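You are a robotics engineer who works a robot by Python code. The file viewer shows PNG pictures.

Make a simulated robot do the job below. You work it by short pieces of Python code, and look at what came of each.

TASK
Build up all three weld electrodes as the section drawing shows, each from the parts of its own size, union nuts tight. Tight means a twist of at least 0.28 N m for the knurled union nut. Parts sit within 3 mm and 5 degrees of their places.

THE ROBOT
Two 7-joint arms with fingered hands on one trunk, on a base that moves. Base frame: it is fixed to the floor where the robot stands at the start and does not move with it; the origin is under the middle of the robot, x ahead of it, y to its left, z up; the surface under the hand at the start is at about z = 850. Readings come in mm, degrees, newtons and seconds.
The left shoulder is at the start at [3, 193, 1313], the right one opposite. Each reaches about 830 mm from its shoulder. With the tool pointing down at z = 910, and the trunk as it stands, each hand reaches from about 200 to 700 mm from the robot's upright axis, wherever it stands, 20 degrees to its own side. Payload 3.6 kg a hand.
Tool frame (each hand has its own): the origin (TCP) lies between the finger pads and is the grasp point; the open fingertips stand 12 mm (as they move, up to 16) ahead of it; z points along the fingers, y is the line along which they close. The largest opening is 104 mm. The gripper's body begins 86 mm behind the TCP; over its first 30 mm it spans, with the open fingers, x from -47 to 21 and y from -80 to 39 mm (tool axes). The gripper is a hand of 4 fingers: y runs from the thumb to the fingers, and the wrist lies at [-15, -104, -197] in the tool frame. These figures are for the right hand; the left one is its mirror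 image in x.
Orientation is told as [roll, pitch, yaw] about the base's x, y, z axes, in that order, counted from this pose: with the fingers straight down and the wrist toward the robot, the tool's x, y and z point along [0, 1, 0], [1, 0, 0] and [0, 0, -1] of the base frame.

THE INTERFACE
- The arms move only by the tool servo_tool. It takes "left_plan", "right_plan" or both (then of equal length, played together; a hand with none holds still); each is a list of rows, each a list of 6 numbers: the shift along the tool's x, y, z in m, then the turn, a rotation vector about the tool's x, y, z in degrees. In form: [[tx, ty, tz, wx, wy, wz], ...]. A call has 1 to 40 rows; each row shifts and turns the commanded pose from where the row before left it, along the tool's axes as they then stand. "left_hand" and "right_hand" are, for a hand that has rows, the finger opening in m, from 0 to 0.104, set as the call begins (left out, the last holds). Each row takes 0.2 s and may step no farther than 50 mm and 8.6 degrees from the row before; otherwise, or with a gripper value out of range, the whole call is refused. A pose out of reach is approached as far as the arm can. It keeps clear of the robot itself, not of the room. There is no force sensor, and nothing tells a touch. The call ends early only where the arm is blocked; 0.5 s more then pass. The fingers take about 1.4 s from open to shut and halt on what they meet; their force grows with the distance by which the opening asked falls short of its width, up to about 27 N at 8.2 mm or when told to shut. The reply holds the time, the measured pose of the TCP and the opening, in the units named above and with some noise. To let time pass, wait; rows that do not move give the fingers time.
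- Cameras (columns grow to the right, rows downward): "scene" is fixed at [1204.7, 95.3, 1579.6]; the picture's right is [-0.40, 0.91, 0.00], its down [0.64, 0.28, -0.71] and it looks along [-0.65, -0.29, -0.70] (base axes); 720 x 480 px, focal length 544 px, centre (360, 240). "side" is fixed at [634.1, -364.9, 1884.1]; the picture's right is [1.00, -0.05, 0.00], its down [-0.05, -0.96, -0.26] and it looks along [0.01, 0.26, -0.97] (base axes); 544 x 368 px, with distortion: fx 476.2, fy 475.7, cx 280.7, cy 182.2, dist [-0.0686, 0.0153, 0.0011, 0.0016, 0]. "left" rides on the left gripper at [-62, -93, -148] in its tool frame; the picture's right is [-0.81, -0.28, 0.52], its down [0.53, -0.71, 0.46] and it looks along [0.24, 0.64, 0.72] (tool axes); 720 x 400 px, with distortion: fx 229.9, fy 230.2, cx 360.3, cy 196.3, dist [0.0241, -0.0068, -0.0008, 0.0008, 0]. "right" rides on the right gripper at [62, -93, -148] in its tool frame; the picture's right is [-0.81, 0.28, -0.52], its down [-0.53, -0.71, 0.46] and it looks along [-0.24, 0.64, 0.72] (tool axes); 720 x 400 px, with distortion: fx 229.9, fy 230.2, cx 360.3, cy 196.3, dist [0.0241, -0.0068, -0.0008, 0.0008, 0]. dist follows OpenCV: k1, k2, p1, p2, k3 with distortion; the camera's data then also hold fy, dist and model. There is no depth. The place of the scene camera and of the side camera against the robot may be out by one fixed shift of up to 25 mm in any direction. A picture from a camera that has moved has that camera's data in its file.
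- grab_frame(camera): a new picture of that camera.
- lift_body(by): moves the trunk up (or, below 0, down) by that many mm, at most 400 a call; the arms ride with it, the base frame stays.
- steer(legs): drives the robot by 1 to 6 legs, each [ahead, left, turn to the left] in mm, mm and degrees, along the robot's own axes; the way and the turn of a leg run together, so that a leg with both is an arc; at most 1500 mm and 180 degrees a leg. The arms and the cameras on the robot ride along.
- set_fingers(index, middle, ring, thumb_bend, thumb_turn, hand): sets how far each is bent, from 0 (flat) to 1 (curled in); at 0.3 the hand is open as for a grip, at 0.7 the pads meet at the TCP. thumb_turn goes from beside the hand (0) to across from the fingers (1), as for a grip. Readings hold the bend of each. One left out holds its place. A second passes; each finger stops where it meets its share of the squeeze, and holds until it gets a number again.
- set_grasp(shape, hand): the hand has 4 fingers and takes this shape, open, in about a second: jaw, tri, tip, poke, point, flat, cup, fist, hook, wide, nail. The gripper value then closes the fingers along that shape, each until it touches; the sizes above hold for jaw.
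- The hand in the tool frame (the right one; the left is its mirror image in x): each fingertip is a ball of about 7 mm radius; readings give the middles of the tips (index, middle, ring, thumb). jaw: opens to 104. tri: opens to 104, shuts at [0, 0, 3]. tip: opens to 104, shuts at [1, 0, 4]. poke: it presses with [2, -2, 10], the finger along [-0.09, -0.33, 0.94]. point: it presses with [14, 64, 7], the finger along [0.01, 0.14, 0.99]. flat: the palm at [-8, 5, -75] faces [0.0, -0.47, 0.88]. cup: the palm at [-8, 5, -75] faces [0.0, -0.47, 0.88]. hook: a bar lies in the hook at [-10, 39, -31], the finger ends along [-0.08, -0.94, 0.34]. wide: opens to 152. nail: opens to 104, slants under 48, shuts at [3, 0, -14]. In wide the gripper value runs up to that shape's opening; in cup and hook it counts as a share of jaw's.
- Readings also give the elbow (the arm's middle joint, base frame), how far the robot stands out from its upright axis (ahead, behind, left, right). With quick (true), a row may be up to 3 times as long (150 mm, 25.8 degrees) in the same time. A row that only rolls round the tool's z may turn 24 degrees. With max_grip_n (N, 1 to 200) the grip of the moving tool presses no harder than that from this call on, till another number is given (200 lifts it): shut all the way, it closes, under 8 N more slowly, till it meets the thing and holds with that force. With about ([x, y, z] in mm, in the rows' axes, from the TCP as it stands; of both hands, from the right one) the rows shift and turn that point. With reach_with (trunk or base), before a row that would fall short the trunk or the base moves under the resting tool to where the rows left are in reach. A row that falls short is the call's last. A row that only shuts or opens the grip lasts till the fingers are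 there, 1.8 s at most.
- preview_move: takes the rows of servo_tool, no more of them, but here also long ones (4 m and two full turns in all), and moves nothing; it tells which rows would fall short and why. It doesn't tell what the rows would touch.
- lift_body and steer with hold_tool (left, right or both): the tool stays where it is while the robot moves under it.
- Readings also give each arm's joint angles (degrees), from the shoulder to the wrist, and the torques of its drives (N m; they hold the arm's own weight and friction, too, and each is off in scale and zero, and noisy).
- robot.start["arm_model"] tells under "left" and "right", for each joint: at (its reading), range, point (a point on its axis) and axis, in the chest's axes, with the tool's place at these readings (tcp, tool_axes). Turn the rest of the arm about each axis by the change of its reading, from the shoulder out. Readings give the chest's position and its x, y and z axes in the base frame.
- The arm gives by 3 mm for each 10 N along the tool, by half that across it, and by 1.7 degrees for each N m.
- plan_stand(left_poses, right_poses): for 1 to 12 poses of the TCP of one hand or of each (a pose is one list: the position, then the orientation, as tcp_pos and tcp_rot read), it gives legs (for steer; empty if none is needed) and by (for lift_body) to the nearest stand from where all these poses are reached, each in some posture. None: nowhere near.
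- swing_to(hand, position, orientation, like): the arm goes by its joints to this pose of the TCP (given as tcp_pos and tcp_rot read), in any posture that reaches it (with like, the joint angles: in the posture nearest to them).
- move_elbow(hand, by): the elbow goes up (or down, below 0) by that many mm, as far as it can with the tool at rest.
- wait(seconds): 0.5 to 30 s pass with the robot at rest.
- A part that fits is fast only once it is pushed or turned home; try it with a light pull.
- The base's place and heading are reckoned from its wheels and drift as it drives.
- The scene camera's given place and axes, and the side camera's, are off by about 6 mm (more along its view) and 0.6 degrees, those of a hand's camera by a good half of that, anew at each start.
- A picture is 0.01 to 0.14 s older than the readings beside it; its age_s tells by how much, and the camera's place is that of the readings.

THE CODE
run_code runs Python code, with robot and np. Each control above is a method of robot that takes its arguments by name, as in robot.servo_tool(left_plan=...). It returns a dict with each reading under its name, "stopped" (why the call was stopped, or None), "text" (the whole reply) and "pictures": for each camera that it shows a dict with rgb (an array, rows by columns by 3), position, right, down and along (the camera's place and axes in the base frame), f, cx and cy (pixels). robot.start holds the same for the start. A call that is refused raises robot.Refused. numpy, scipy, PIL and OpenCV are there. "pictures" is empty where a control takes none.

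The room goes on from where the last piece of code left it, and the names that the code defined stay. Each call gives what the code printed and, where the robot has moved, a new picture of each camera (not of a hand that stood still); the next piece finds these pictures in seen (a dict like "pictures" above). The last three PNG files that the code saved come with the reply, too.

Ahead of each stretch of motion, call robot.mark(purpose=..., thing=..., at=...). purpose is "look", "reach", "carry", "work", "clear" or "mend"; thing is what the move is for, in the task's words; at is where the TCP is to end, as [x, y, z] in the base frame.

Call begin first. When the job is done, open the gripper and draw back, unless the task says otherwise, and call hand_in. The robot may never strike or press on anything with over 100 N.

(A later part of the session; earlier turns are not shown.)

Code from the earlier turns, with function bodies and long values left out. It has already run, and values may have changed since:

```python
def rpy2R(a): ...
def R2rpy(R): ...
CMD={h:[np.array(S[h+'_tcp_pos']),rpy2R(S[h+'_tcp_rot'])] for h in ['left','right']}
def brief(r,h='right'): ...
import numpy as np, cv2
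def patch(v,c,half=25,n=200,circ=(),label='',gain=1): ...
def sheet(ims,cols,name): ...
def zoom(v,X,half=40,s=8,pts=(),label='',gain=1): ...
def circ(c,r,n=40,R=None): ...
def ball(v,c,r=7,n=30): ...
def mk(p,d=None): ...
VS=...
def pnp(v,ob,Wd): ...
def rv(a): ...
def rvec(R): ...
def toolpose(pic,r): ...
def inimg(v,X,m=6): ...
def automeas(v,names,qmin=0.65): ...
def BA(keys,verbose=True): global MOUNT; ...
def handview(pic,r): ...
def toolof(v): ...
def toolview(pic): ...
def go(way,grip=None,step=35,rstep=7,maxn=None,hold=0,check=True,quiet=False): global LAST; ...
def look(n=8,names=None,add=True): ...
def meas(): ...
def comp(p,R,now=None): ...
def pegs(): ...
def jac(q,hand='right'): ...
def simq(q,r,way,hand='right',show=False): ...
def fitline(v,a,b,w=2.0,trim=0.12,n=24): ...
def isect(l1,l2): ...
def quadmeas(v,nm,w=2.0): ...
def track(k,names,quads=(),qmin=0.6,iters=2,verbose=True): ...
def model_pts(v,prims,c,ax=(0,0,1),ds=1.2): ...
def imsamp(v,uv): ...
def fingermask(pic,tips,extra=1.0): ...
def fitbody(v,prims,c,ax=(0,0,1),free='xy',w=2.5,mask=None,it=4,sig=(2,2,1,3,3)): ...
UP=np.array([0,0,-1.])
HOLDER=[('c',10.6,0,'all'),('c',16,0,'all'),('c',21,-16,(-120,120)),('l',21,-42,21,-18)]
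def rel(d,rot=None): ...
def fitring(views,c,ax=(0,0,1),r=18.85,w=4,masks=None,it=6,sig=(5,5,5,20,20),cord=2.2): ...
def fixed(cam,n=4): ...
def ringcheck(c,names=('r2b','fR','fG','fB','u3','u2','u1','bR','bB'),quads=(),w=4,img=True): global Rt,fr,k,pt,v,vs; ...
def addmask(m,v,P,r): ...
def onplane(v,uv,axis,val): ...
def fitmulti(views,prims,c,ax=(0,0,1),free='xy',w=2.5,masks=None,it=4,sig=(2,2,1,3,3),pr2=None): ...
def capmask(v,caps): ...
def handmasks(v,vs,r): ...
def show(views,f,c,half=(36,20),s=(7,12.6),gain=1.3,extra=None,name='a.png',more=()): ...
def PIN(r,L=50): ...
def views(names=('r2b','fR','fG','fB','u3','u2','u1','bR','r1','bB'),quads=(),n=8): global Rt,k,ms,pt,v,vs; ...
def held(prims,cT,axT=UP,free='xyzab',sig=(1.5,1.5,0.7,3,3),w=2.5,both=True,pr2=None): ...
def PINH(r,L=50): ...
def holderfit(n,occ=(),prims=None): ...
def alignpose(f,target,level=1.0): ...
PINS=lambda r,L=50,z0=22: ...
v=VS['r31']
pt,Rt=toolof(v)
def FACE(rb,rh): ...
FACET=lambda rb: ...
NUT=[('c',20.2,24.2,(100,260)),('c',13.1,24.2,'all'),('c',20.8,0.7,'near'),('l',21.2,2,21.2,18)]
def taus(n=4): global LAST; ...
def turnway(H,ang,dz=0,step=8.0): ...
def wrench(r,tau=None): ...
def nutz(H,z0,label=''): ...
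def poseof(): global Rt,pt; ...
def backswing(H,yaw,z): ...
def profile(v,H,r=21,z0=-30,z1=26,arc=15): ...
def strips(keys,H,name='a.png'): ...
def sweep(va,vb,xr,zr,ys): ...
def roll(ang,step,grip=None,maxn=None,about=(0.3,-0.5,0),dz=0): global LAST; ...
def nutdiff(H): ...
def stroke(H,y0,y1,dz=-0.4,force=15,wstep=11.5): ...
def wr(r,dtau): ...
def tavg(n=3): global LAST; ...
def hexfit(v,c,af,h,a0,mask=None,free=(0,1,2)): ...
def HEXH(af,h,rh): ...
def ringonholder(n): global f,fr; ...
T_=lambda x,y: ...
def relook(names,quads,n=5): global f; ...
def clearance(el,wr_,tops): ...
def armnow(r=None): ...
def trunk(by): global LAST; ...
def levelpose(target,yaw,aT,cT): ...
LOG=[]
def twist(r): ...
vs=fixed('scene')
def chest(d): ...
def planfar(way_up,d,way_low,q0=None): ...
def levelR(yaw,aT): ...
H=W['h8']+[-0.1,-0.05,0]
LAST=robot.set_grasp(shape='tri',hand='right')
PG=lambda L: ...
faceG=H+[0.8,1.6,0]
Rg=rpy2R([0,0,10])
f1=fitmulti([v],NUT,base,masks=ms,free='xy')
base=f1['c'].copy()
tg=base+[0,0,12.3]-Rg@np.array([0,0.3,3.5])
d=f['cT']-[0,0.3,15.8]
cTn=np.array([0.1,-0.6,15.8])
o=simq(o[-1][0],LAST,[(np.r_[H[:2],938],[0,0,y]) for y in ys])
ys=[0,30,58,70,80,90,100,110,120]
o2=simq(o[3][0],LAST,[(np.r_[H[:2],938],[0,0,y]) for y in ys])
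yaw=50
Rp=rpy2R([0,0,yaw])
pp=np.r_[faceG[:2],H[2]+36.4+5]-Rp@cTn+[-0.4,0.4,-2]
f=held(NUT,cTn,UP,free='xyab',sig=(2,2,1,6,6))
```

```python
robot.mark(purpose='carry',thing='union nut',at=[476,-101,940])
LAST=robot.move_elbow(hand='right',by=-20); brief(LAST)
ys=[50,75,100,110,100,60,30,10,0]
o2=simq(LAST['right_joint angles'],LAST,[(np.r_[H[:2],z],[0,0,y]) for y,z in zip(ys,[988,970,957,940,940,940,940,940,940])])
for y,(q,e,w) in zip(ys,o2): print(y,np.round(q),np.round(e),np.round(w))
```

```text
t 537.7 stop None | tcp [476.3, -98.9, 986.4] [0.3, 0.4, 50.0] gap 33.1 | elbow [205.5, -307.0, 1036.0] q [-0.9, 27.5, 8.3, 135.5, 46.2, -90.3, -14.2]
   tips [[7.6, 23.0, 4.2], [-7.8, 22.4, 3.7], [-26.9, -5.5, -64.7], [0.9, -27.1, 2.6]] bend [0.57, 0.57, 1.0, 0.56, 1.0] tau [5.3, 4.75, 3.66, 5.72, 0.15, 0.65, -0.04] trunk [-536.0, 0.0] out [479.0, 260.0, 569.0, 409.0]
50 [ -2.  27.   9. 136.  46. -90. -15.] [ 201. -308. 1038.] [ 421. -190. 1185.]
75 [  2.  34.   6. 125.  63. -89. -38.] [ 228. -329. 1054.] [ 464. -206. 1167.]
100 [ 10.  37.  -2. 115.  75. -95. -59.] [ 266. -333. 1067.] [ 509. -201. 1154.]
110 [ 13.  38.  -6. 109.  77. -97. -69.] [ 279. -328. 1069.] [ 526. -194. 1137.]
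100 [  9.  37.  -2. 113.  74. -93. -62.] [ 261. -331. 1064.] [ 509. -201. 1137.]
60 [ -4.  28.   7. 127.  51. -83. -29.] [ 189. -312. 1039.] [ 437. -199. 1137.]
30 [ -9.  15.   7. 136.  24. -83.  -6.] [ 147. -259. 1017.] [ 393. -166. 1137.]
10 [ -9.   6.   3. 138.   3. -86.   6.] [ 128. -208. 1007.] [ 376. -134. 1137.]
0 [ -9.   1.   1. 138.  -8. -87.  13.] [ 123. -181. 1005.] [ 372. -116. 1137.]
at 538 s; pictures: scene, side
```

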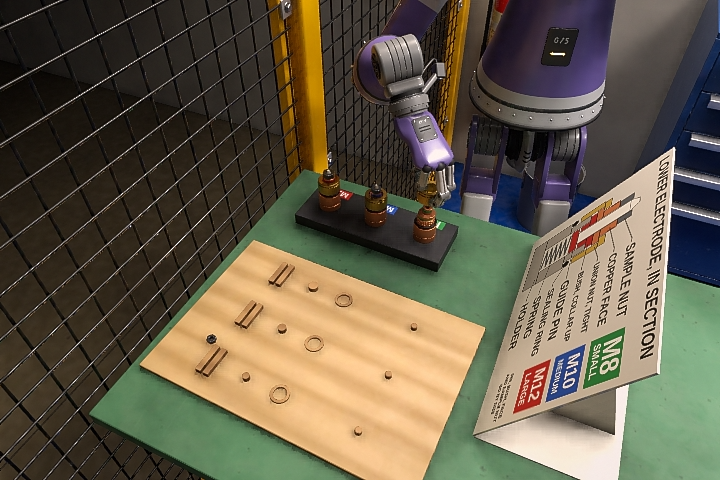

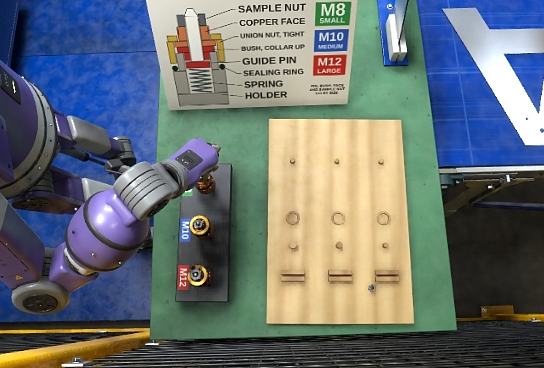

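```python
views([],['L8','L10'],4)
cTn=np.array([0.2,-0.95,15.8]); aT=np.array([0.005,0.018,-1]); aT/=np.linalg.norm(aT)
go([levelpose(faceG+[0,0,28],70,aT,cTn),levelpose(faceG+[0,0,12.5],90,aT,cTn)],rstep=7)
views([],['L8','L10'])
f=held(NUT,cTn,aT,free='xyab',sig=(2,2,1,6,6)); print('off',f['c']-H,f['ax'])
fh=holderfit('h8',[(f['c']+[0,0,2],f['c']+[0,0,22],23)],[('c',21,-16.3,(-60,60)),('c',21,-50,'near'),('l',21,-48,21,-20)])
show([v,vs],f,f['c']+[0,0,0],half=(50,30),s=(5,8.3),extra=[np.vstack([model_pts(x,HOLDER[2:],H)[0],model_pts(x,[('c',15.4,5.2,'near')],faceG)[0]]) for x in (v,vs)])
```

```text
r139 n 4 rms 0.10 d [ 0.38 -0.18  0.54  0.03  0.1   0.03] {}
tcp [477.9  -98.87 986.85] [ 0.26  0.28 49.97]
cmd [476.5 -98.  953.7] [-0.1 -1.1 90. ]
t 539.3 stop None | tcp [476.4, -98.1, 956.6] [0.1, -0.7, 90.0] gap 32.4 | elbow [249.4, -331.9, 1059.9] q [6.3, 36.2, 1.5, 118.3, 71.3, -90.5, -51.7]
   tips [[8.7, 23.2, 4.4], [-7.8, 22.4, 3.7], [-26.9, -5.5, -64.7], [0.3, -27.5, 3.0]] bend [0.57, 0.57, 1.0, 0.56, 1.0] tau [7.4, 5.79, 4.96, 5.01, 0.63, 0.34, 0.02] trunk [-536.0, 0.0] out [479.0, 260.0, 569.0, 450.0]
r140 n 6 rms 0.08 d [ 0.45  0.57  0.48 -0.03  0.07 -0.06] {}
tcp [477.98 -98.23 956.42] [-0.05 -0.78 89.94]
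held [477.81 -99.   940.61] tool [ 0.19 -0.99 15.8 ] [0.008, 0.026, -1.0] [120, 77] 0.64
off [ 1.6   1.74 12.1 ] [-0.01  0.01  1.  ]
holder fit-map [0.26 0.02 0.  ] [120] 0.70 tool [ 1.44 -2.82 27.87]
at 539 s; pictures: scene, right, side, a.png
```

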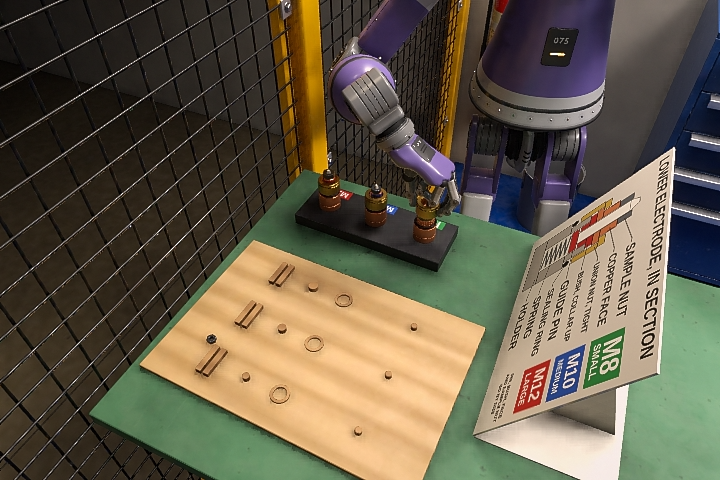

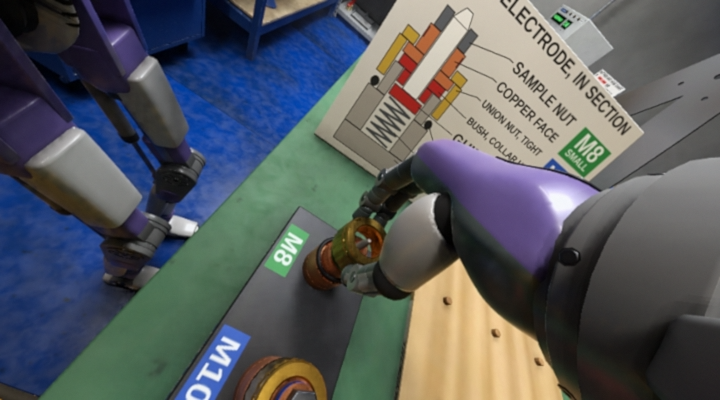

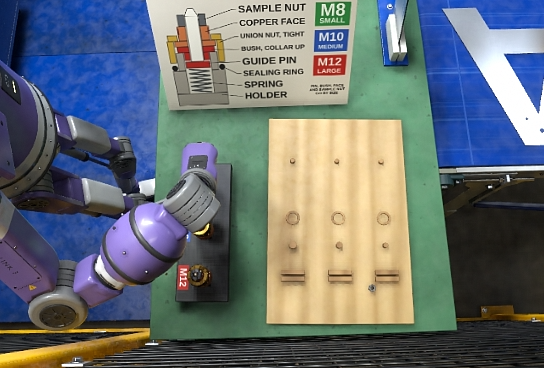

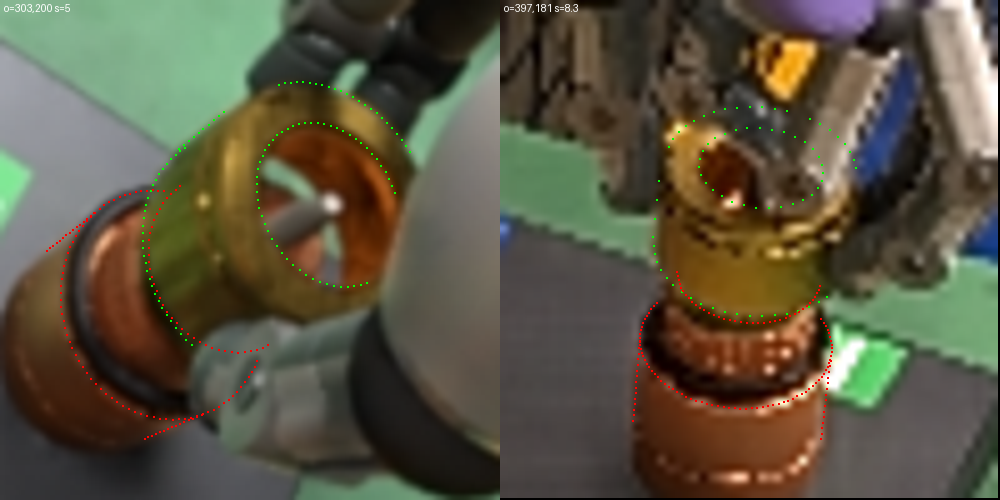

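```python
ctr=H+[0.15,0,0]
go([alignpose(f,H+[0.7,1.35,10.3],0.4)+(2.5,),alignpose(f,H+[0.7,1.35,6.5],0.4)+(2,),alignpose(f,ctr+[0,0,2.2],0.4)+(2.3,),alignpose(f,ctr+[0,0,-4.6],0.4)+(2.3,)])
cprev=f['cT'].copy(); aprev=f['aT'].copy()
views([],['L8','L10'])
f=held(NUT,cprev,aprev,free='xyab',sig=(2,2,1,6,6)); print('off',f['c']-H,f['ax'])
print('nutdiff',nutdiff(H),'nutz',nutz(H,-4.5))
show([v,vs],f,f['c']+[0,0,3],half=(50,30),s=(5,8.3),extra=[model_pts(x,HOLDER[2:],H)[0] for x in (v,vs)])
```

```text
cmd [475.1 -99.8 937. ] [ 0.1 -1.4 90. ]
t 541.2 stop None | tcp [474.8, -101.8, 939.3] [0.1, -1.3, 89.9] gap 32.4 | elbow [238.8, -328.6, 1059.2] q [4.5, 34.8, 1.8, 116.1, 70.2, -89.3, -54.8]
   tips [[8.7, 23.2, 4.4], [-7.8, 22.4, 3.7], [-26.9, -5.5, -64.7], [0.3, -27.5, 3.0]] bend [0.57, 0.57, 1.0, 0.56, 1.0] tau [7.19, 5.6, 4.13, 5.65, 0.67, 0.18, 0.06] trunk [-536.0, 0.0] out [479.0, 260.0, 569.0, 443.0]
r141 n 6 rms 0.07 d [ 0.77  0.07  0.83  0.02  0.1  -0.03] {}
tcp [ 476.34 -100.43  939.11] [ 0.   -1.38 89.85]
held [ 475.61 -100.98  923.3 ] tool [ 0.73 -0.93 15.8 ] [-0.02, 0.023, -1.0] [120, 77] 0.63
off [-0.6  -0.24 -5.22] [ 0.02 -0.    1.  ]
nutdiff 37.90000000000054 nutz -5.7768461090523715
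at 541 s; pictures: scene, right, side, a.png
```

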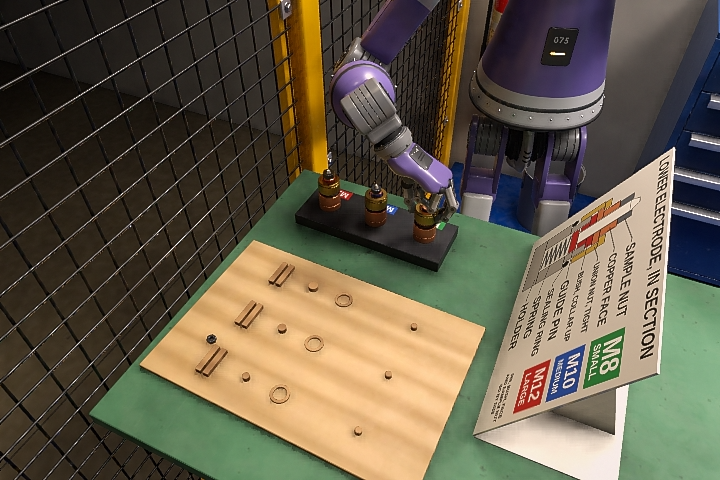

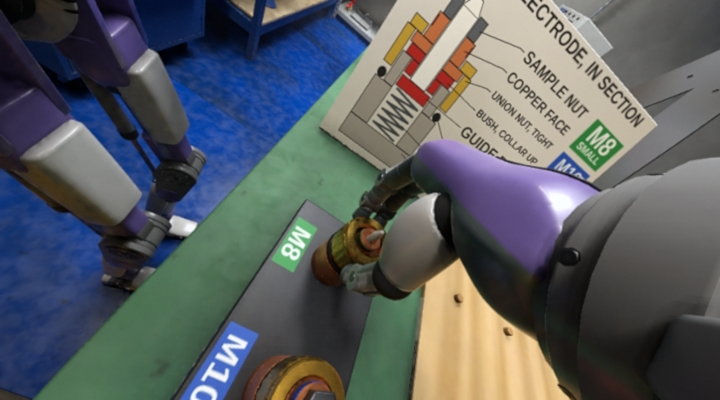

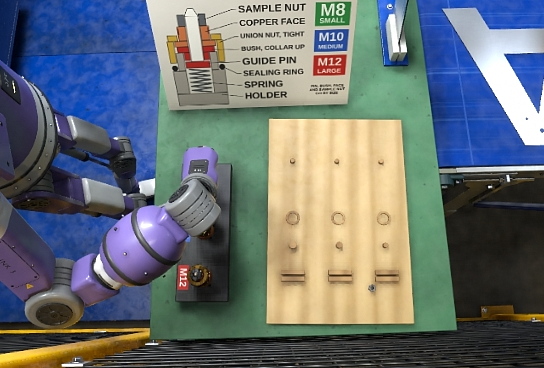

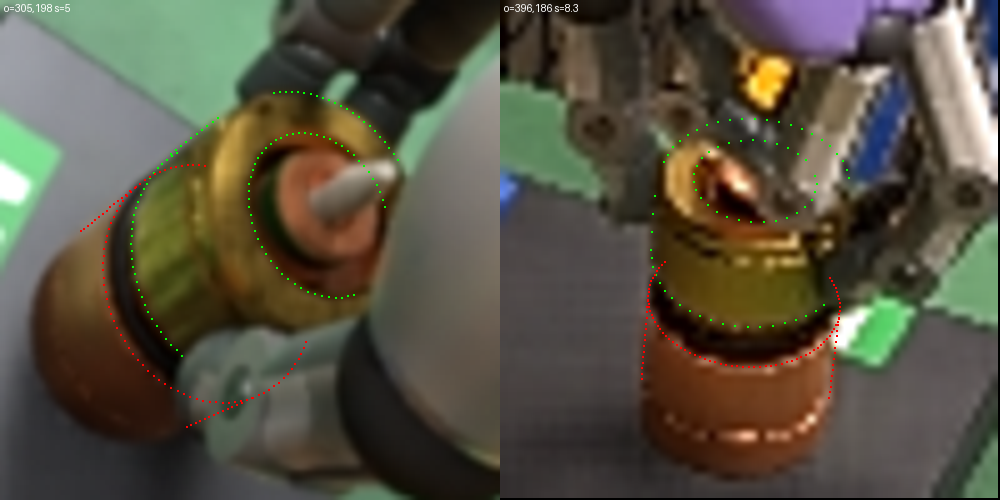

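```python
robot.mark(purpose='work',thing='union nut',at=[476,-101,935])
LOG10=LOG; LOG=[]
way=turnway(H+[0.1,0,0],-88,-0.9)
way=[(p+np.array([0.9,0.0,0])*(i+1)/len(way),R) for i,(p,R) in enumerate(way)]
go(way,rstep=8.5); TURNED=88
views([],['L8','L10'])
f=held(NUT,f['cT'],f['aT'],free='xyab',sig=(2,2,1,6,6)); print('off',f['c']-H,f['ax'])
print('nutdiff',nutdiff(H),'nutz',nutz(H,-5))
show([v,vs],f,f['c']+[0,0,3],half=(50,30),s=(5,8.3),extra=[model_pts(x,HOLDER[2:],H)[0] for x in (v,vs)])
ys=[30,60,80,100,110]
o2=simq(LAST['right_joint angles'],LAST,[(np.r_[H[:2],938],[0,0,y]) for y in ys])
for y,(q,e,w) in zip(ys,o2): print(y,np.round(q),np.round(e),np.round(w))
```

```text
cmd [ 476.2 -100.1  936.1] [ 0.1 -1.4  2. ]
t 543.8 stop None | tcp [477.1, -100.8, 938.0] [0.1, -1.1, 1.8] gap 32.5 | elbow [131.0, -232.0, 1010.1] q [-9.7, 10.9, -3.0, 138.3, -4.0, -85.6, 21.6]
   tips [[8.7, 23.2, 4.4], [-8.8, 22.6, 3.6], [-26.9, -5.5, -64.7], [0.3, -27.5, 3.0]] bend [0.57, 0.58, 1.0, 0.56, 1.0] tau [3.58, 0.21, 1.02, 6.35, 0.11, 0.51, 0.04] trunk [-536.0, 0.0] out [479.0, 260.0, 569.0, 305.0]
r142 n 8 rms 0.10 d [ 0.27 -0.26 -0.5  -0.02  0.03 -0.18] {}
tcp [ 476.93 -100.79  938.47] [-0.07 -1.05  1.87]
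held [ 475.17 -100.11  922.66] tool [ 0.76 -2.02 15.78] [-0.048, 0.086, -0.995] [117, 50] 0.61
off [-1.03  0.64 -5.85] [ 0.07 -0.04  1.  ]
nutdiff 34.40000000000049 nutz -6.387884738972957
30 [-10.  25.   1. 135.  25. -78.   4.] [ 161. -306. 1035.] [ 393. -166. 1135.]
60 [ -5.  39.   1. 127.  54. -73. -22.] [ 204. -357. 1069.] [ 437. -199. 1135.]
80 [  1.  44.  -4. 120.  69. -76. -41.] [ 238. -368. 1085.] [ 473. -206. 1135.]
100 [ 10.  45. -10. 113.  79. -84. -60.] [ 273. -362. 1093.] [ 509. -201. 1135.]
110 [ 15.  45. -14. 109.  82. -89. -68.] [ 290. -356. 1095.] [ 526. -194. 1135.]
at 544 s; pictures: scene, right, side, a.png
```

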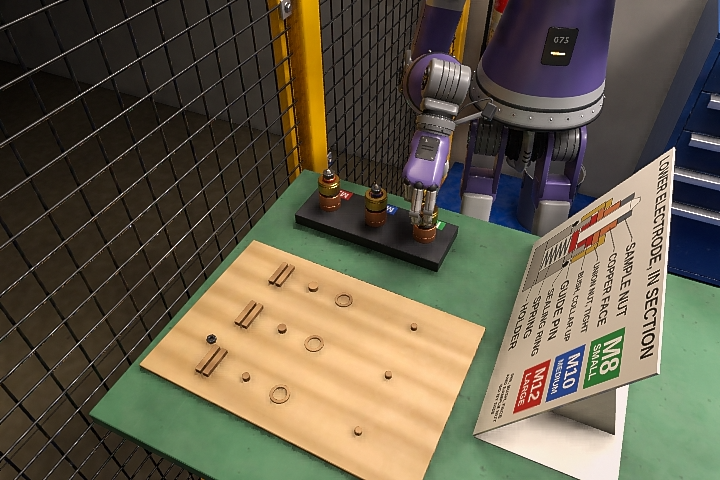

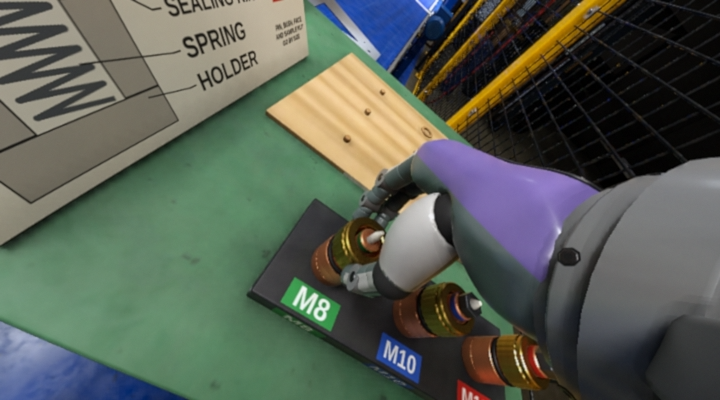

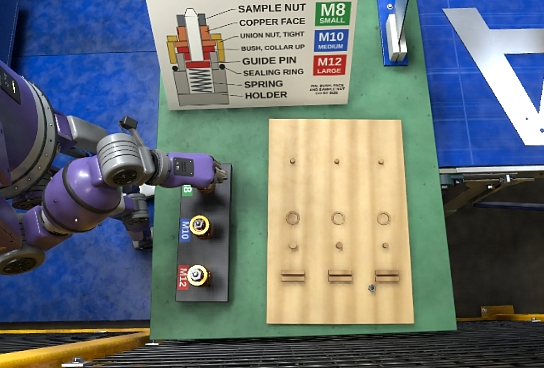

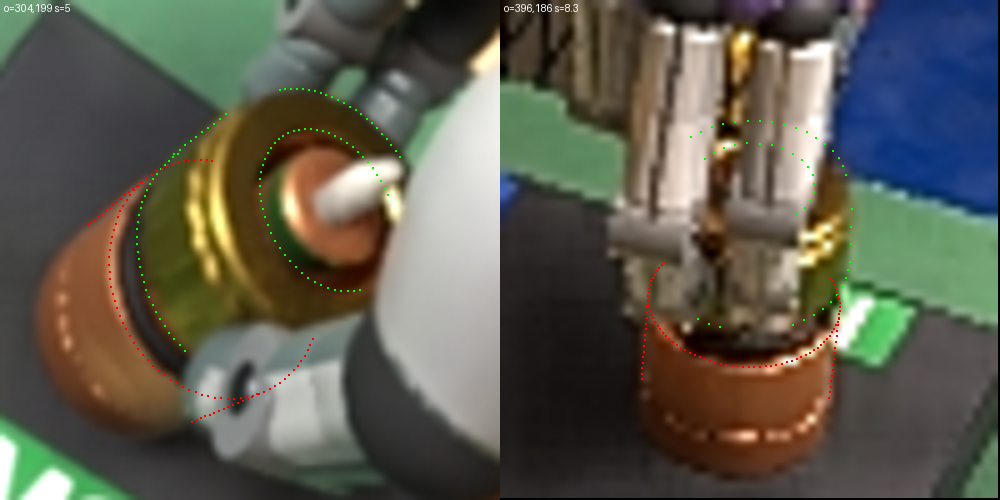

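```python
go([],grip=52,hold=1,check=False,quiet=True)
OFF=np.array([-0.7,0.6,0]); r=backswing(H,48,936.3); brief(r)
LAST=robot.move_elbow(hand='right',by=-(LAST['right_elbow'][2]-1027)); brief(LAST)
ys=[80,100,116,80,50,28]
o2=simq(LAST['right_joint angles'],LAST,[(np.r_[H[:2],938],[0,0,y]) for y in ys])
for y,(q,e,w) in zip(ys,o2): print(y,np.round(q),np.round(e),np.round(w))
if min(e[1] for q,e,w in o2)>-342:
    r=roll(68,17); brief(r)
    views([],['L8','L10'])
    g=held(NUT,Rt.T@(H+[0,0,-5.7]-pt),Rt.T@[0,0,1],free='xy',sig=(2,2,1,6,6)); print('off',g['c']-H,g['ax'])
    show([v,vs],g,g['c']+[0,0,3],half=(50,30),s=(5,8.3),extra=[model_pts(x,HOLDER[2:],H)[0] for x in (v,vs)])
```

```text
t 547.0 stop None | tcp [476.4, -100.2, 939.4] [-0.3, 0.4, 47.9] gap 51.9 | elbow [188.8, -341.3, 1058.1] q [-7.4, 34.3, 1.4, 131.0, 42.4, -74.6, -10.2]
   tips [[9.7, 32.7, 4.4], [-8.2, 32.7, 3.5], [-25.2, -6.2, -54.9], [0.1, -34.6, 3.4]] bend [0.5, 0.5, 0.95, 0.5, 1.0] tau [3.9, 3.99, 4.71, 5.31, 0.15, 0.68, 0.05] trunk [-536.0, 0.0] out [479.0, 260.0, 569.0, 442.0]
t 548.0 stop None | tcp [476.4, -100.6, 939.0] [-0.1, 0.3, 47.7] gap 51.9 | elbow [168.6, -286.3, 1022.0] q [-6.0, 21.3, 8.2, 131.2, 39.4, -83.9, -20.7]
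   tips [[9.7, 32.7, 4.4], [-8.2, 32.7, 3.5], [-25.2, -6.2, -54.9], [0.1, -34.6, 3.4]] bend [0.5, 0.5, 0.95, 0.5, 1.0] tau [4.53, 3.2, 2.77, 6.44, 0.23, 0.47, -0.03] trunk [-536.0, 0.0] out [479.0, 260.0, 569.0, 379.0]
80 [  1.  32.   5. 120.  63. -88. -47.] [ 222. -322. 1047.] [ 473. -206. 1135.]
100 [  9.  35.  -1. 113.  72. -94. -62.] [ 259. -326. 1059.] [ 509. -201. 1135.]
116 [  16.   37.   -7.  108.   77. -101.  -74.] [ 288. -322. 1067.] [ 535. -188. 1135.]
80 [  1.  32.   4. 120.  63. -88. -46.] [ 223. -322. 1047.] [ 473. -206. 1135.]
50 [ -6.  22.   8. 131.  42. -83. -22.] [ 172. -291. 1027.] [ 421. -190. 1135.]
28 [ -9.  13.   7. 136.  21. -84.  -7.] [ 142. -246. 1012.] [ 391. -163. 1135.]
t 549.4 stop None | tcp [475.9, -100.2, 939.4] [0.3, 0.3, 116.0] gap 51.9 | elbow [292.2, -327.8, 1073.3] q [16.2, 37.4, -8.5, 107.1, 77.5, -100.2, -73.8]
   tips [[9.7, 32.7, 4.4], [-8.2, 32.7, 3.5], [-25.2, -6.2, -54.9], [0.1, -34.6, 3.4]] bend [0.5, 0.5, 0.95, 0.5, 1.0] tau [8.4, 4.67, 4.8, 4.59, 0.54, 0.2, 0.04] trunk [-536.0, 0.0] out [479.0, 260.0, 569.0, 452.0]
no features
tcp [ 476.35 -100.26  939.49] [  0.22   0.24 116.02]
held [ 476.31 -100.86  922.81] tool [ 0.24 -0.45 16.68] [0.004, -0.004, -1.0] [0, 86] 0.74
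off [ 0.1  -0.11 -5.7 ] [-0.  0.  1.]
at 549 s; pictures: scene, right, side, a.png
```

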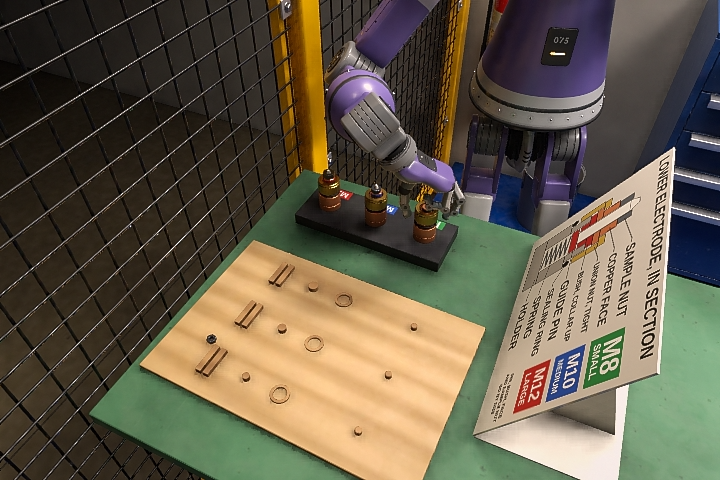

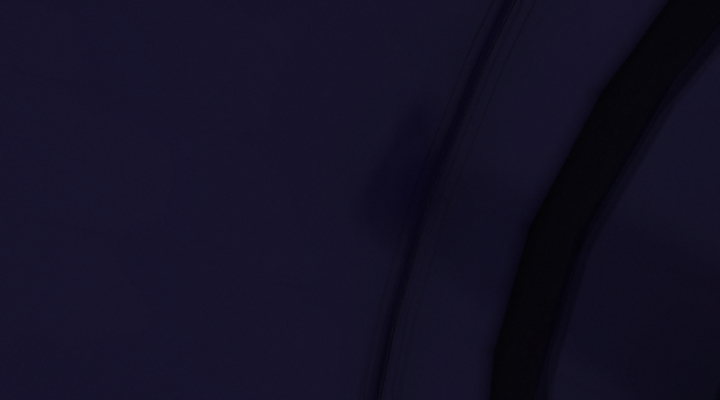

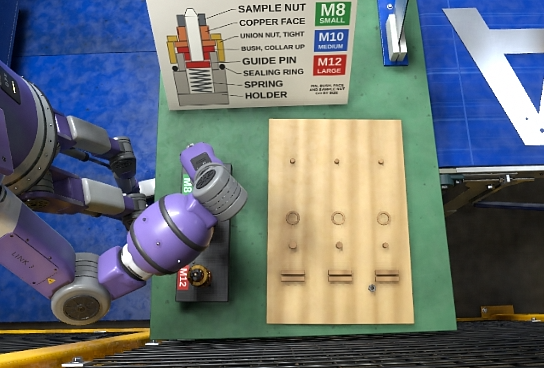

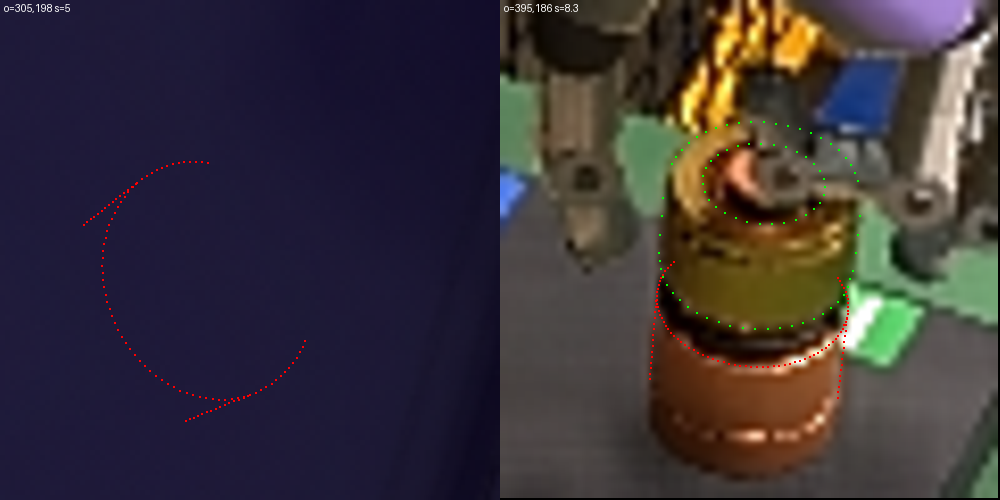

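```python
for ye in (-35,-45,-52):
    n=int(np.ceil((116-ye)/11.5)); t=robot.preview_move(right_plan=[[0,0,0,0,0,(116-ye)/n]]*n); print(ye,t['text'].split('\n')[0])
go([],grip=0,maxn=15,hold=1,check=False,quiet=True)
r=roll(-156,11.5); brief(r); TURNED+=156; print('diff',nutdiff(H),'nutz',nutz(H,-6.3))
ys=[-50,-20,0,10,20,30]
o2=simq(LAST['right_joint angles'],LAST,[(np.r_[H[:2],938],[0,0,y]) for y in ys])
for y,(q,e,w) in zip(ys,o2): print(y,np.round(q),np.round(e),np.round(w))
vs=fixed('scene'); k=look(4)
sheet([zoom(VS[k],H+[0,0,5],50,5,gain=1.5),zoom(vs,H+[0,0,5],30,8.3,gain=1.5)],2,'a.png')
```

```text
-35 every row is in reach
-45 every row is in reach
-52 every row is in reach
t 554.2 stop None | tcp [475.4, -103.4, 938.3] [-0.5, -0.1, -40.3] gap 31.6 | elbow [177.1, -190.2, 1000.7] q [0.8, 6.2, -16.2, 131.6, -33.0, -108.5, 57.6]
   tips [[9.5, 23.1, 3.3], [-9.4, 21.7, 3.9], [-24.8, -4.2, -65.5], [-1.2, -26.7, 2.2]] bend [0.57, 0.58, 1.0, 0.58, 1.0] tau [6.73, -2.31, -0.18, 7.02, -0.32, 0.72, 0.13] trunk [-536.0, 0.0] out [479.0, 260.0, 568.0, 279.0]
diff 33.00000000000047 nutz -6.696145436565416
-50 [   3.    2.  -16.  128.  -39. -112.   63.] [ 182. -166.  998.] [ 398.  -30. 1135.]
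-20 [ -3.  14. -14. 136. -18. -99.  47.] [ 167. -237. 1007.] [ 373.  -79. 1135.]
0 [ -6.  24. -10. 138.  -1. -89.  37.] [ 168. -289. 1024.] [ 372. -116. 1135.]
10 [ -7.  29.  -8. 138.   8. -84.  31.] [ 172. -314. 1037.] [ 376. -134. 1135.]
20 [ -8.  34.  -7. 137.  17. -78.  25.] [ 180. -339. 1052.] [ 383. -151. 1135.]
30 [ -8.  39.  -6. 136.  27. -73.  17.] [ 190. -361. 1068.] [ 393. -166. 1135.]
at 554 s; pictures: scene, right, side, a.png
```

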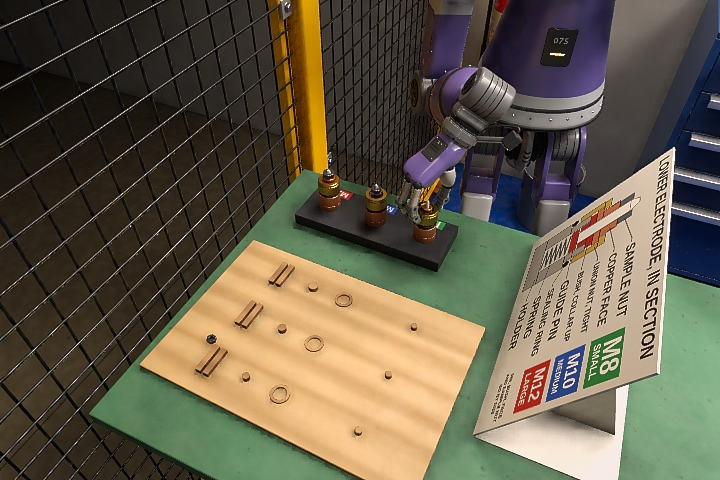

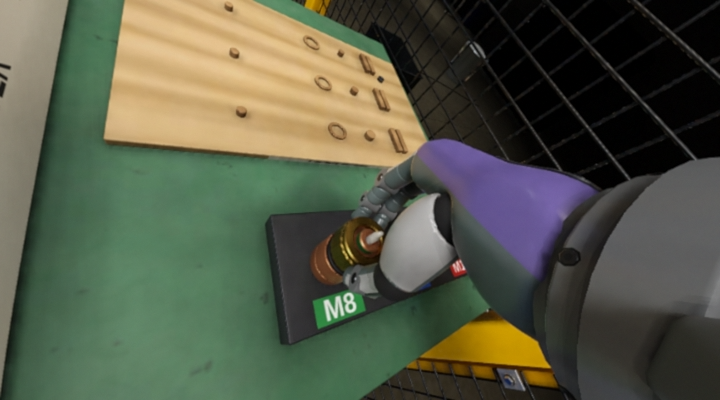

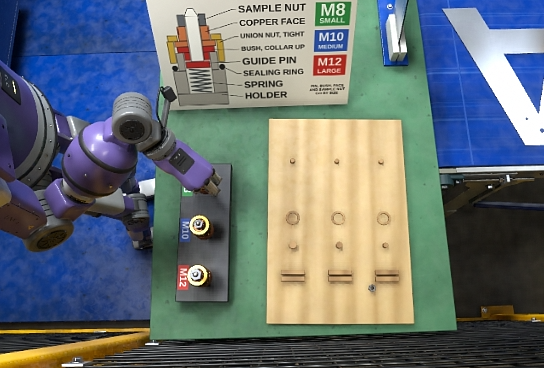

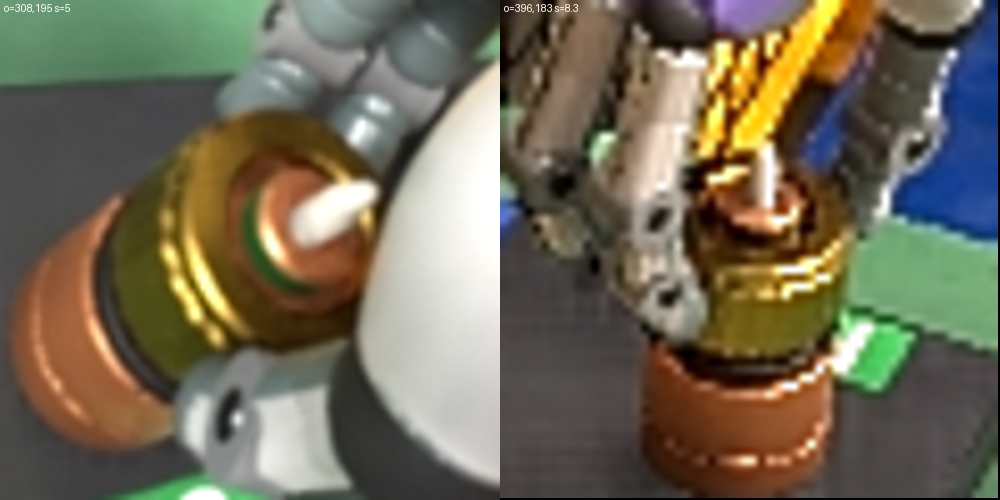

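```python
print(CMD['right'][0],R2rpy(CMD['right'][1]))
views([],['L8'],4); g=held(NUT,Rt.T@(H+[0,0,-6.3]-pt),Rt.T@[0,0,1],free='xy',both=False); print('off',g['c']-H)
go([],grip=52,hold=1,check=False,quiet=True); print(LAST['right_tcp_pos'])
OFF=np.array([-0.1,0.5,0]); r=backswing(H,16,935.7); brief(r)
views([],['L8','L10'],4); g=held(NUT,Rt.T@(H+[0,0,-6.3]-pt),Rt.T@[0,0,1],free='xy',both=False); print('off',g['c']-H)
go([],grip=0,maxn=15,hold=1,check=False,quiet=True)
r=roll(-63,11.5); brief(r); TURNED+=63; print('diff',nutdiff(H),'nutz',nutz(H,-6.5))
```

```text
[ 475.7 -100.7  936.3] [ -0.2    0.01 -40.  ]
r145 n 4 rms 0.20 d [-0.54 -0.08  0.27  0.02 -0.04  0.05] {}
tcp [ 476.15 -102.63  938.05] [ -0.36  -0.16 -40.37]
held [ 476.13 -100.26  922.21] tool [ 1.89 -1.6  15.82] [-0.006, 0.003, -1.0] [125] 0.58
off [-0.08  0.49 -6.3 ]
[474.7, -101.0, 938.2]
t 557.5 stop None | tcp [477.2, -101.1, 937.9] [-0.2, 0.7, 16.2] gap 52.4 | elbow [178.6, -326.5, 1050.0] q [-7.7, 32.2, -8.0, 137.1, 13.6, -80.6, 27.5]
   tips [[9.2, 33.3, 4.2], [-9.5, 34.2, 3.7], [-25.0, -7.0, -54.5], [0.6, -33.4, 3.1]] bend [0.5, 0.5, 0.95, 0.5, 1.0] tau [3.43, 2.96, 4.02, 5.44, -0.31, 0.61, -0.02] trunk [-536.0, 0.0] out [479.0, 260.0, 569.0, 427.0]
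r146 n 5 rms 0.14 d [-0.06  0.12  0.05 -0.15  0.07  0.17] {}
tcp [ 476.93 -101.48  937.48] [-0.22  0.7  15.89]
held [ 476.37 -100.37  922.21] tool [ 1.27 -0.04 15.26] [-0.004, -0.012, -1.0] [135] 0.70
off [ 0.17  0.37 -6.3 ]
t 560.6 stop None | tcp [477.1, -101.6, 938.1] [-0.4, 0.2, -47.1] gap 33.3 | elbow [180.1, -175.8, 997.4] q [2.4, 4.1, -16.3, 129.1, -36.3, -111.5, 61.6]
   tips [[8.5, 22.8, 3.9], [-9.5, 22.9, 3.6], [-24.7, -4.9, -66.3], [-1.5, -27.1, 3.2]] bend [0.58, 0.58, 1.0, 0.58, 1.0] tau [6.66, -1.38, 0.51, 6.32, -0.53, 0.84, 0.13] trunk [-536.0, 0.0] out [479.0, 260.0, 569.0, 275.0]
diff 32.90000000000047 nutz -6.907241975282432
at 561 s; pictures: scene, right, side
```

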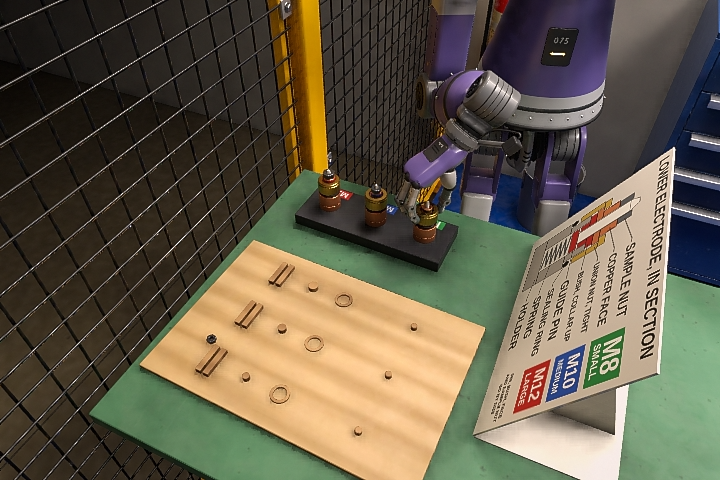

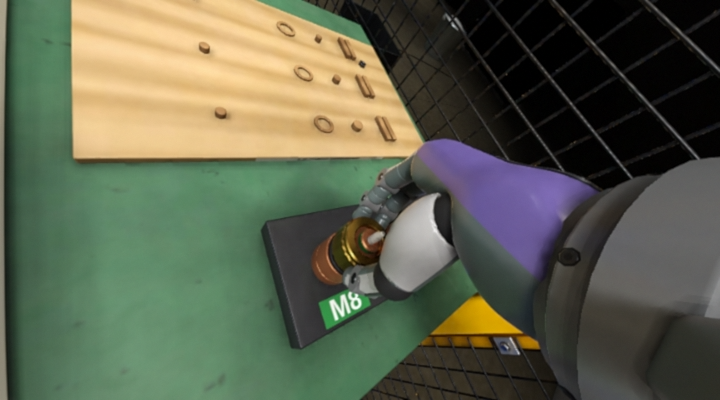

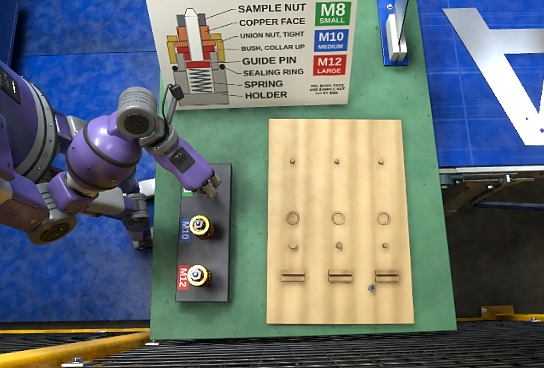

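```python
def stroke(H,y0,y1,dz=-0.4,force=15,wstep=11.5,shift=None):
    if shift is None: go([],grip=52,hold=1,check=False,quiet=True)
    else: go([rel(shift)],grip=52,hold=1,check=False,quiet=True)
    T0=np.array(LAST['right_joint torques'])
    yaw=R2rpy(CMD['right'][1])[2]
    roll(y0-yaw,17,dz=dz); el=LAST['right_elbow']; pb=LAST['right_tcp_pos']
    go([],grip=0,maxn=force,hold=1,check=False,quiet=True); ta=np.array(LAST['right_fingertips'])
    roll(y1-y0,wstep); r=LAST; tb=np.array(r['right_fingertips'])
    d=nutdiff(H); LOG.append((r,T0))
    print('t %.0f elbow %.0f tcp0 %s tcp1 %s %s gap %.1f tipx %s->%s tau567 %s free %s q6 %.0f diff %.1f'%(r['time'],el[1],pb,r['right_tcp_pos'],r['right_tcp_rot'],r['right_finger_gap'],ta[[0,1,3],0].tolist(),tb[[0,1,3],0].tolist(),r['right_joint torques'][4:],T0[4:].tolist(),r['right_joint angles'][5],d))
    return r,d,el
y0=23
for i in range(5):
    r,d,el=stroke(H,y0,-50,dz=-0.3,shift=[-0.4,0.7,0] if i==0 else None); TURNED+=y0+50; print('   turned',TURNED,'nutz %.2f'%nutz(H,-5.5-TURNED/240))
    if el[1]<-356: y0-=3
vs=fixed('scene'); k=look(4)
sheet([zoom(VS[k],H+[0,0,5],50,5,gain=1.5),zoom(vs,H+[0,0,5],30,8.3,gain=1.5)],2,'a.png')
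```

```text
t 567 elbow -342 tcp0 [476.4, -99.1, 938.0] tcp1 [476.6, -101.9, 937.5] [-0.2, 0.1, -50.3] gap 33.4 tipx [10.1, -9.9, 0.6]->[10.1, -9.3, -0.6] tau567 [-0.15, 0.06, -0.02] free [-0.54, 0.33, 0.0] q6 -112 diff 32.2
   turned 380 nutz -7.28
t 573 elbow -345 tcp0 [476.1, -100.2, 936.5] tcp1 [476.4, -102.0, 937.1] [-0.2, 0.1, -50.2] gap 32.9 tipx [9.0, -8.3, -0.4]->[9.0, -8.0, -0.6] tau567 [-0.12, -0.65, -0.14] free [-0.5, 0.36, -0.02] q6 -112 diff 32.2
   turned 453 nutz -7.51
t 580 elbow -347 tcp0 [475.2, -101.0, 937.7] tcp1 [474.9, -100.8, 935.9] [-0.4, 0.1, -50.1] gap 34.8 tipx [8.8, -9.3, -0.1]->[8.8, -9.3, -0.5] tau567 [-0.21, 0.39, 0.04] free [-0.52, 0.35, -0.01] q6 -112 diff 31.7
   turned 526 nutz -7.58
t 587 elbow -347 tcp0 [476.9, -101.2, 936.1] tcp1 [476.0, -102.0, 936.7] [-0.5, 0.1, -50.3] gap 33.1 tipx [9.2, -8.7, 0.3]->[9.2, -8.7, -0.8] tau567 [-0.12, 0.13, -0.03] free [-0.5, 0.31, -0.01] q6 -112 diff 31.3
   turned 599 nutz -7.86
t 593 elbow -342 tcp0 [475.2, -101.0, 936.5] tcp1 [476.4, -102.9, 936.5] [-0.6, 0.0, -50.1] gap 33.2 tipx [8.6, -9.0, -1.0]->[8.9, -9.0, -0.1] tau567 [0.06, -0.27, 0.01] free [-0.46, 0.36, -0.04] q6 -112 diff 30.8
   turned 672 nutz -8.15
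at 593 s; pictures: scene, right, side, a.png
```

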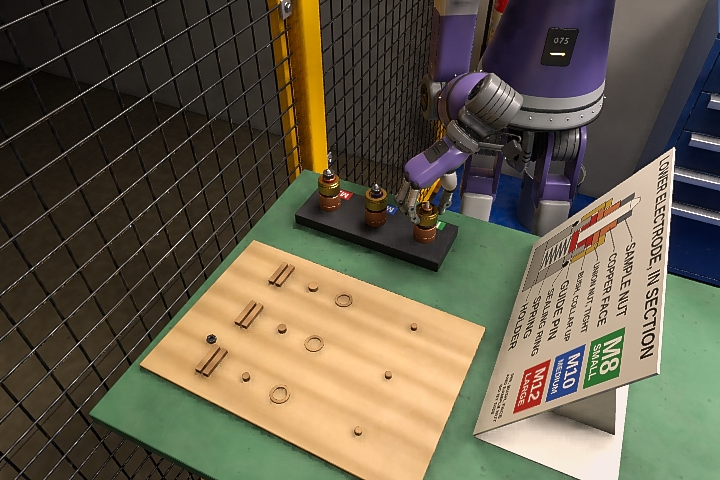

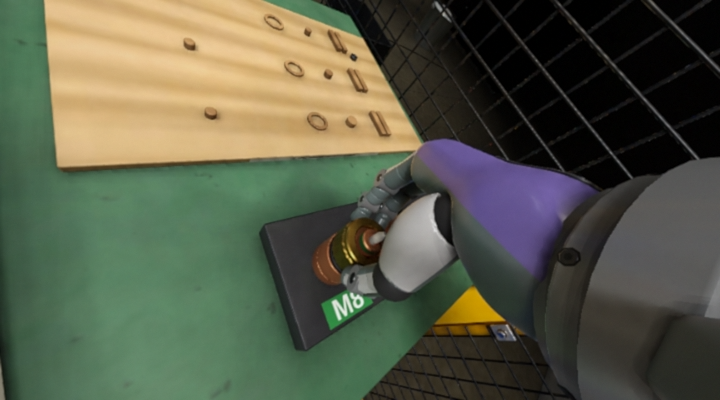

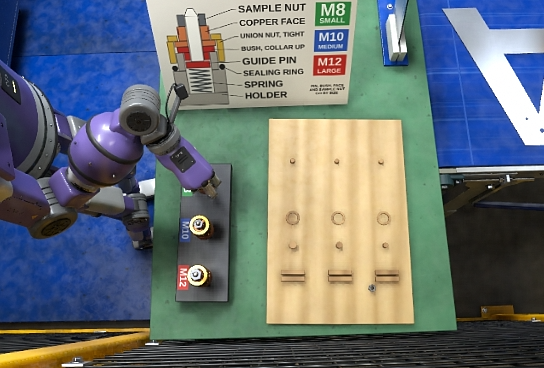

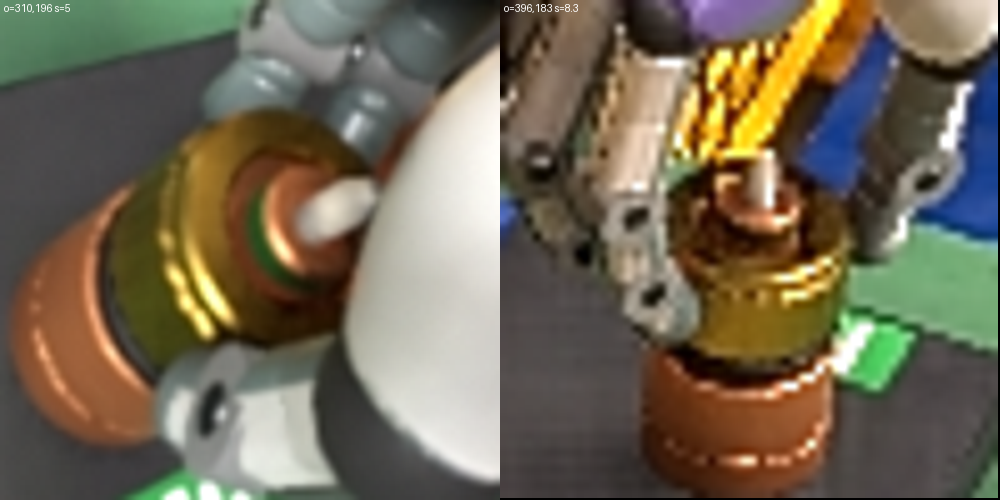

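```python
print([round(twist(r)[5],2) for r,_ in LOG])
y0=25
for i in range(7):
    r,d,el=stroke(H,y0,-50,dz=-0.31,force=15 if TURNED<900 else 20); TURNED+=y0+50; w_=twist(r); print('   turned',TURNED,'nutz %.2f'%nutz(H,-5.4-TURNED/240),'wrench',np.round(w_,2))
    if el[1]<-356: y0-=3
    if abs(w_[5])>0.2 or r['right_fingertips'][3][0]<-2.8: break
vs=fixed('scene'); k=look(4)
sheet([zoom(VS[k],H+[0,0,5],50,5,gain=1.5),zoom(vs,H+[0,0,5],30,8.3,gain=1.5)],2,'a.png')
```

```text
[np.float64(-0.12), np.float64(-0.09), np.float64(-0.04), np.float64(-0.05), np.float64(-0.18)]
t 599 elbow -348 tcp0 [475.7, -100.3, 936.6] tcp1 [476.3, -101.1, 935.8] [-0.6, 0.1, -50.1] gap 33.4 tipx [9.0, -8.6, -0.5]->[9.0, -8.6, 0.3] tau567 [-0.53, -0.01, -0.01] free [-0.49, 0.29, -0.03] q6 -112 diff 31.0
   turned 747 nutz -8.79 wrench [-1.83  0.3   0.64 -0.06 -0.03 -0.09]
t 606 elbow -350 tcp0 [476.1, -100.5, 935.8] tcp1 [475.8, -101.7, 935.7] [-0.4, 0.1, -50.2] gap 34.5 tipx [8.5, -8.4, 0.1]->[8.5, -8.8, -0.1] tau567 [-0.85, -0.41, -0.11] free [-0.55, 0.33, 0.03] q6 -112 diff 30.6
   turned 822 nutz -8.83 wrench [-4.21 -0.5   4.19 -0.08  0.04 -0.09]
t 612 elbow -349 tcp0 [476.4, -99.9, 935.8] tcp1 [475.9, -100.8, 936.3] [-0.3, -0.4, -50.2] gap 32.5 tipx [9.7, -9.4, -0.2]->[8.8, -9.0, -0.5] tau567 [-0.05, 0.07, -0.02] free [-0.54, 0.37, -0.05] q6 -112 diff 30.1
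   turned 897 nutz -9.07 wrench [-1.78  2.06  0.56  0.05  0.05 -0.05]
t 618 elbow -349 tcp0 [475.8, -101.4, 935.8] tcp1 [475.8, -101.2, 935.5] [-0.3, 0.0, -50.0] gap 34.1 tipx [8.7, -8.0, 0.9]->[8.7, -9.1, 0.2] tau567 [-0.15, -0.43, -0.14] free [-0.55, 0.32, -0.03] q6 -112 diff 30.1
   turned 972 nutz -9.54 wrench [-4.58  1.38  1.05 -0.02 -0.02 -0.01]
t 625 elbow -350 tcp0 [476.0, -99.6, 935.2] tcp1 [475.4, -101.4, 934.0] [-0.4, 0.3, -50.1] gap 33.8 tipx [8.9, -8.9, 0.5]->[8.9, -9.6, -0.3] tau567 [-0.42, 0.14, -0.04] free [-0.47, 0.3, -0.03] q6 -112 diff 29.7
   turned 1047 nutz -10.29 wrench [-2.09  1.75  3.4  -0.05  0.04 -0.05]
t 632 elbow -347 tcp0 [477.2, -100.3, 933.9] tcp1 [477.2, -99.9, 934.6] [-0.1, 0.0, -49.5] gap 32.9 tipx [8.8, -8.8, 0.7]->[9.7, -8.0, -4.7] tau567 [-0.91, -1.17, 0.07] free [-0.52, 0.31, 0.01] q6 -111 diff 29.5
   turned 1122 nutz -10.42 wrench [-6.45 -1.04  2.32 -0.11  0.   -0.44]
at 631 s; pictures: scene, side, a.png
```

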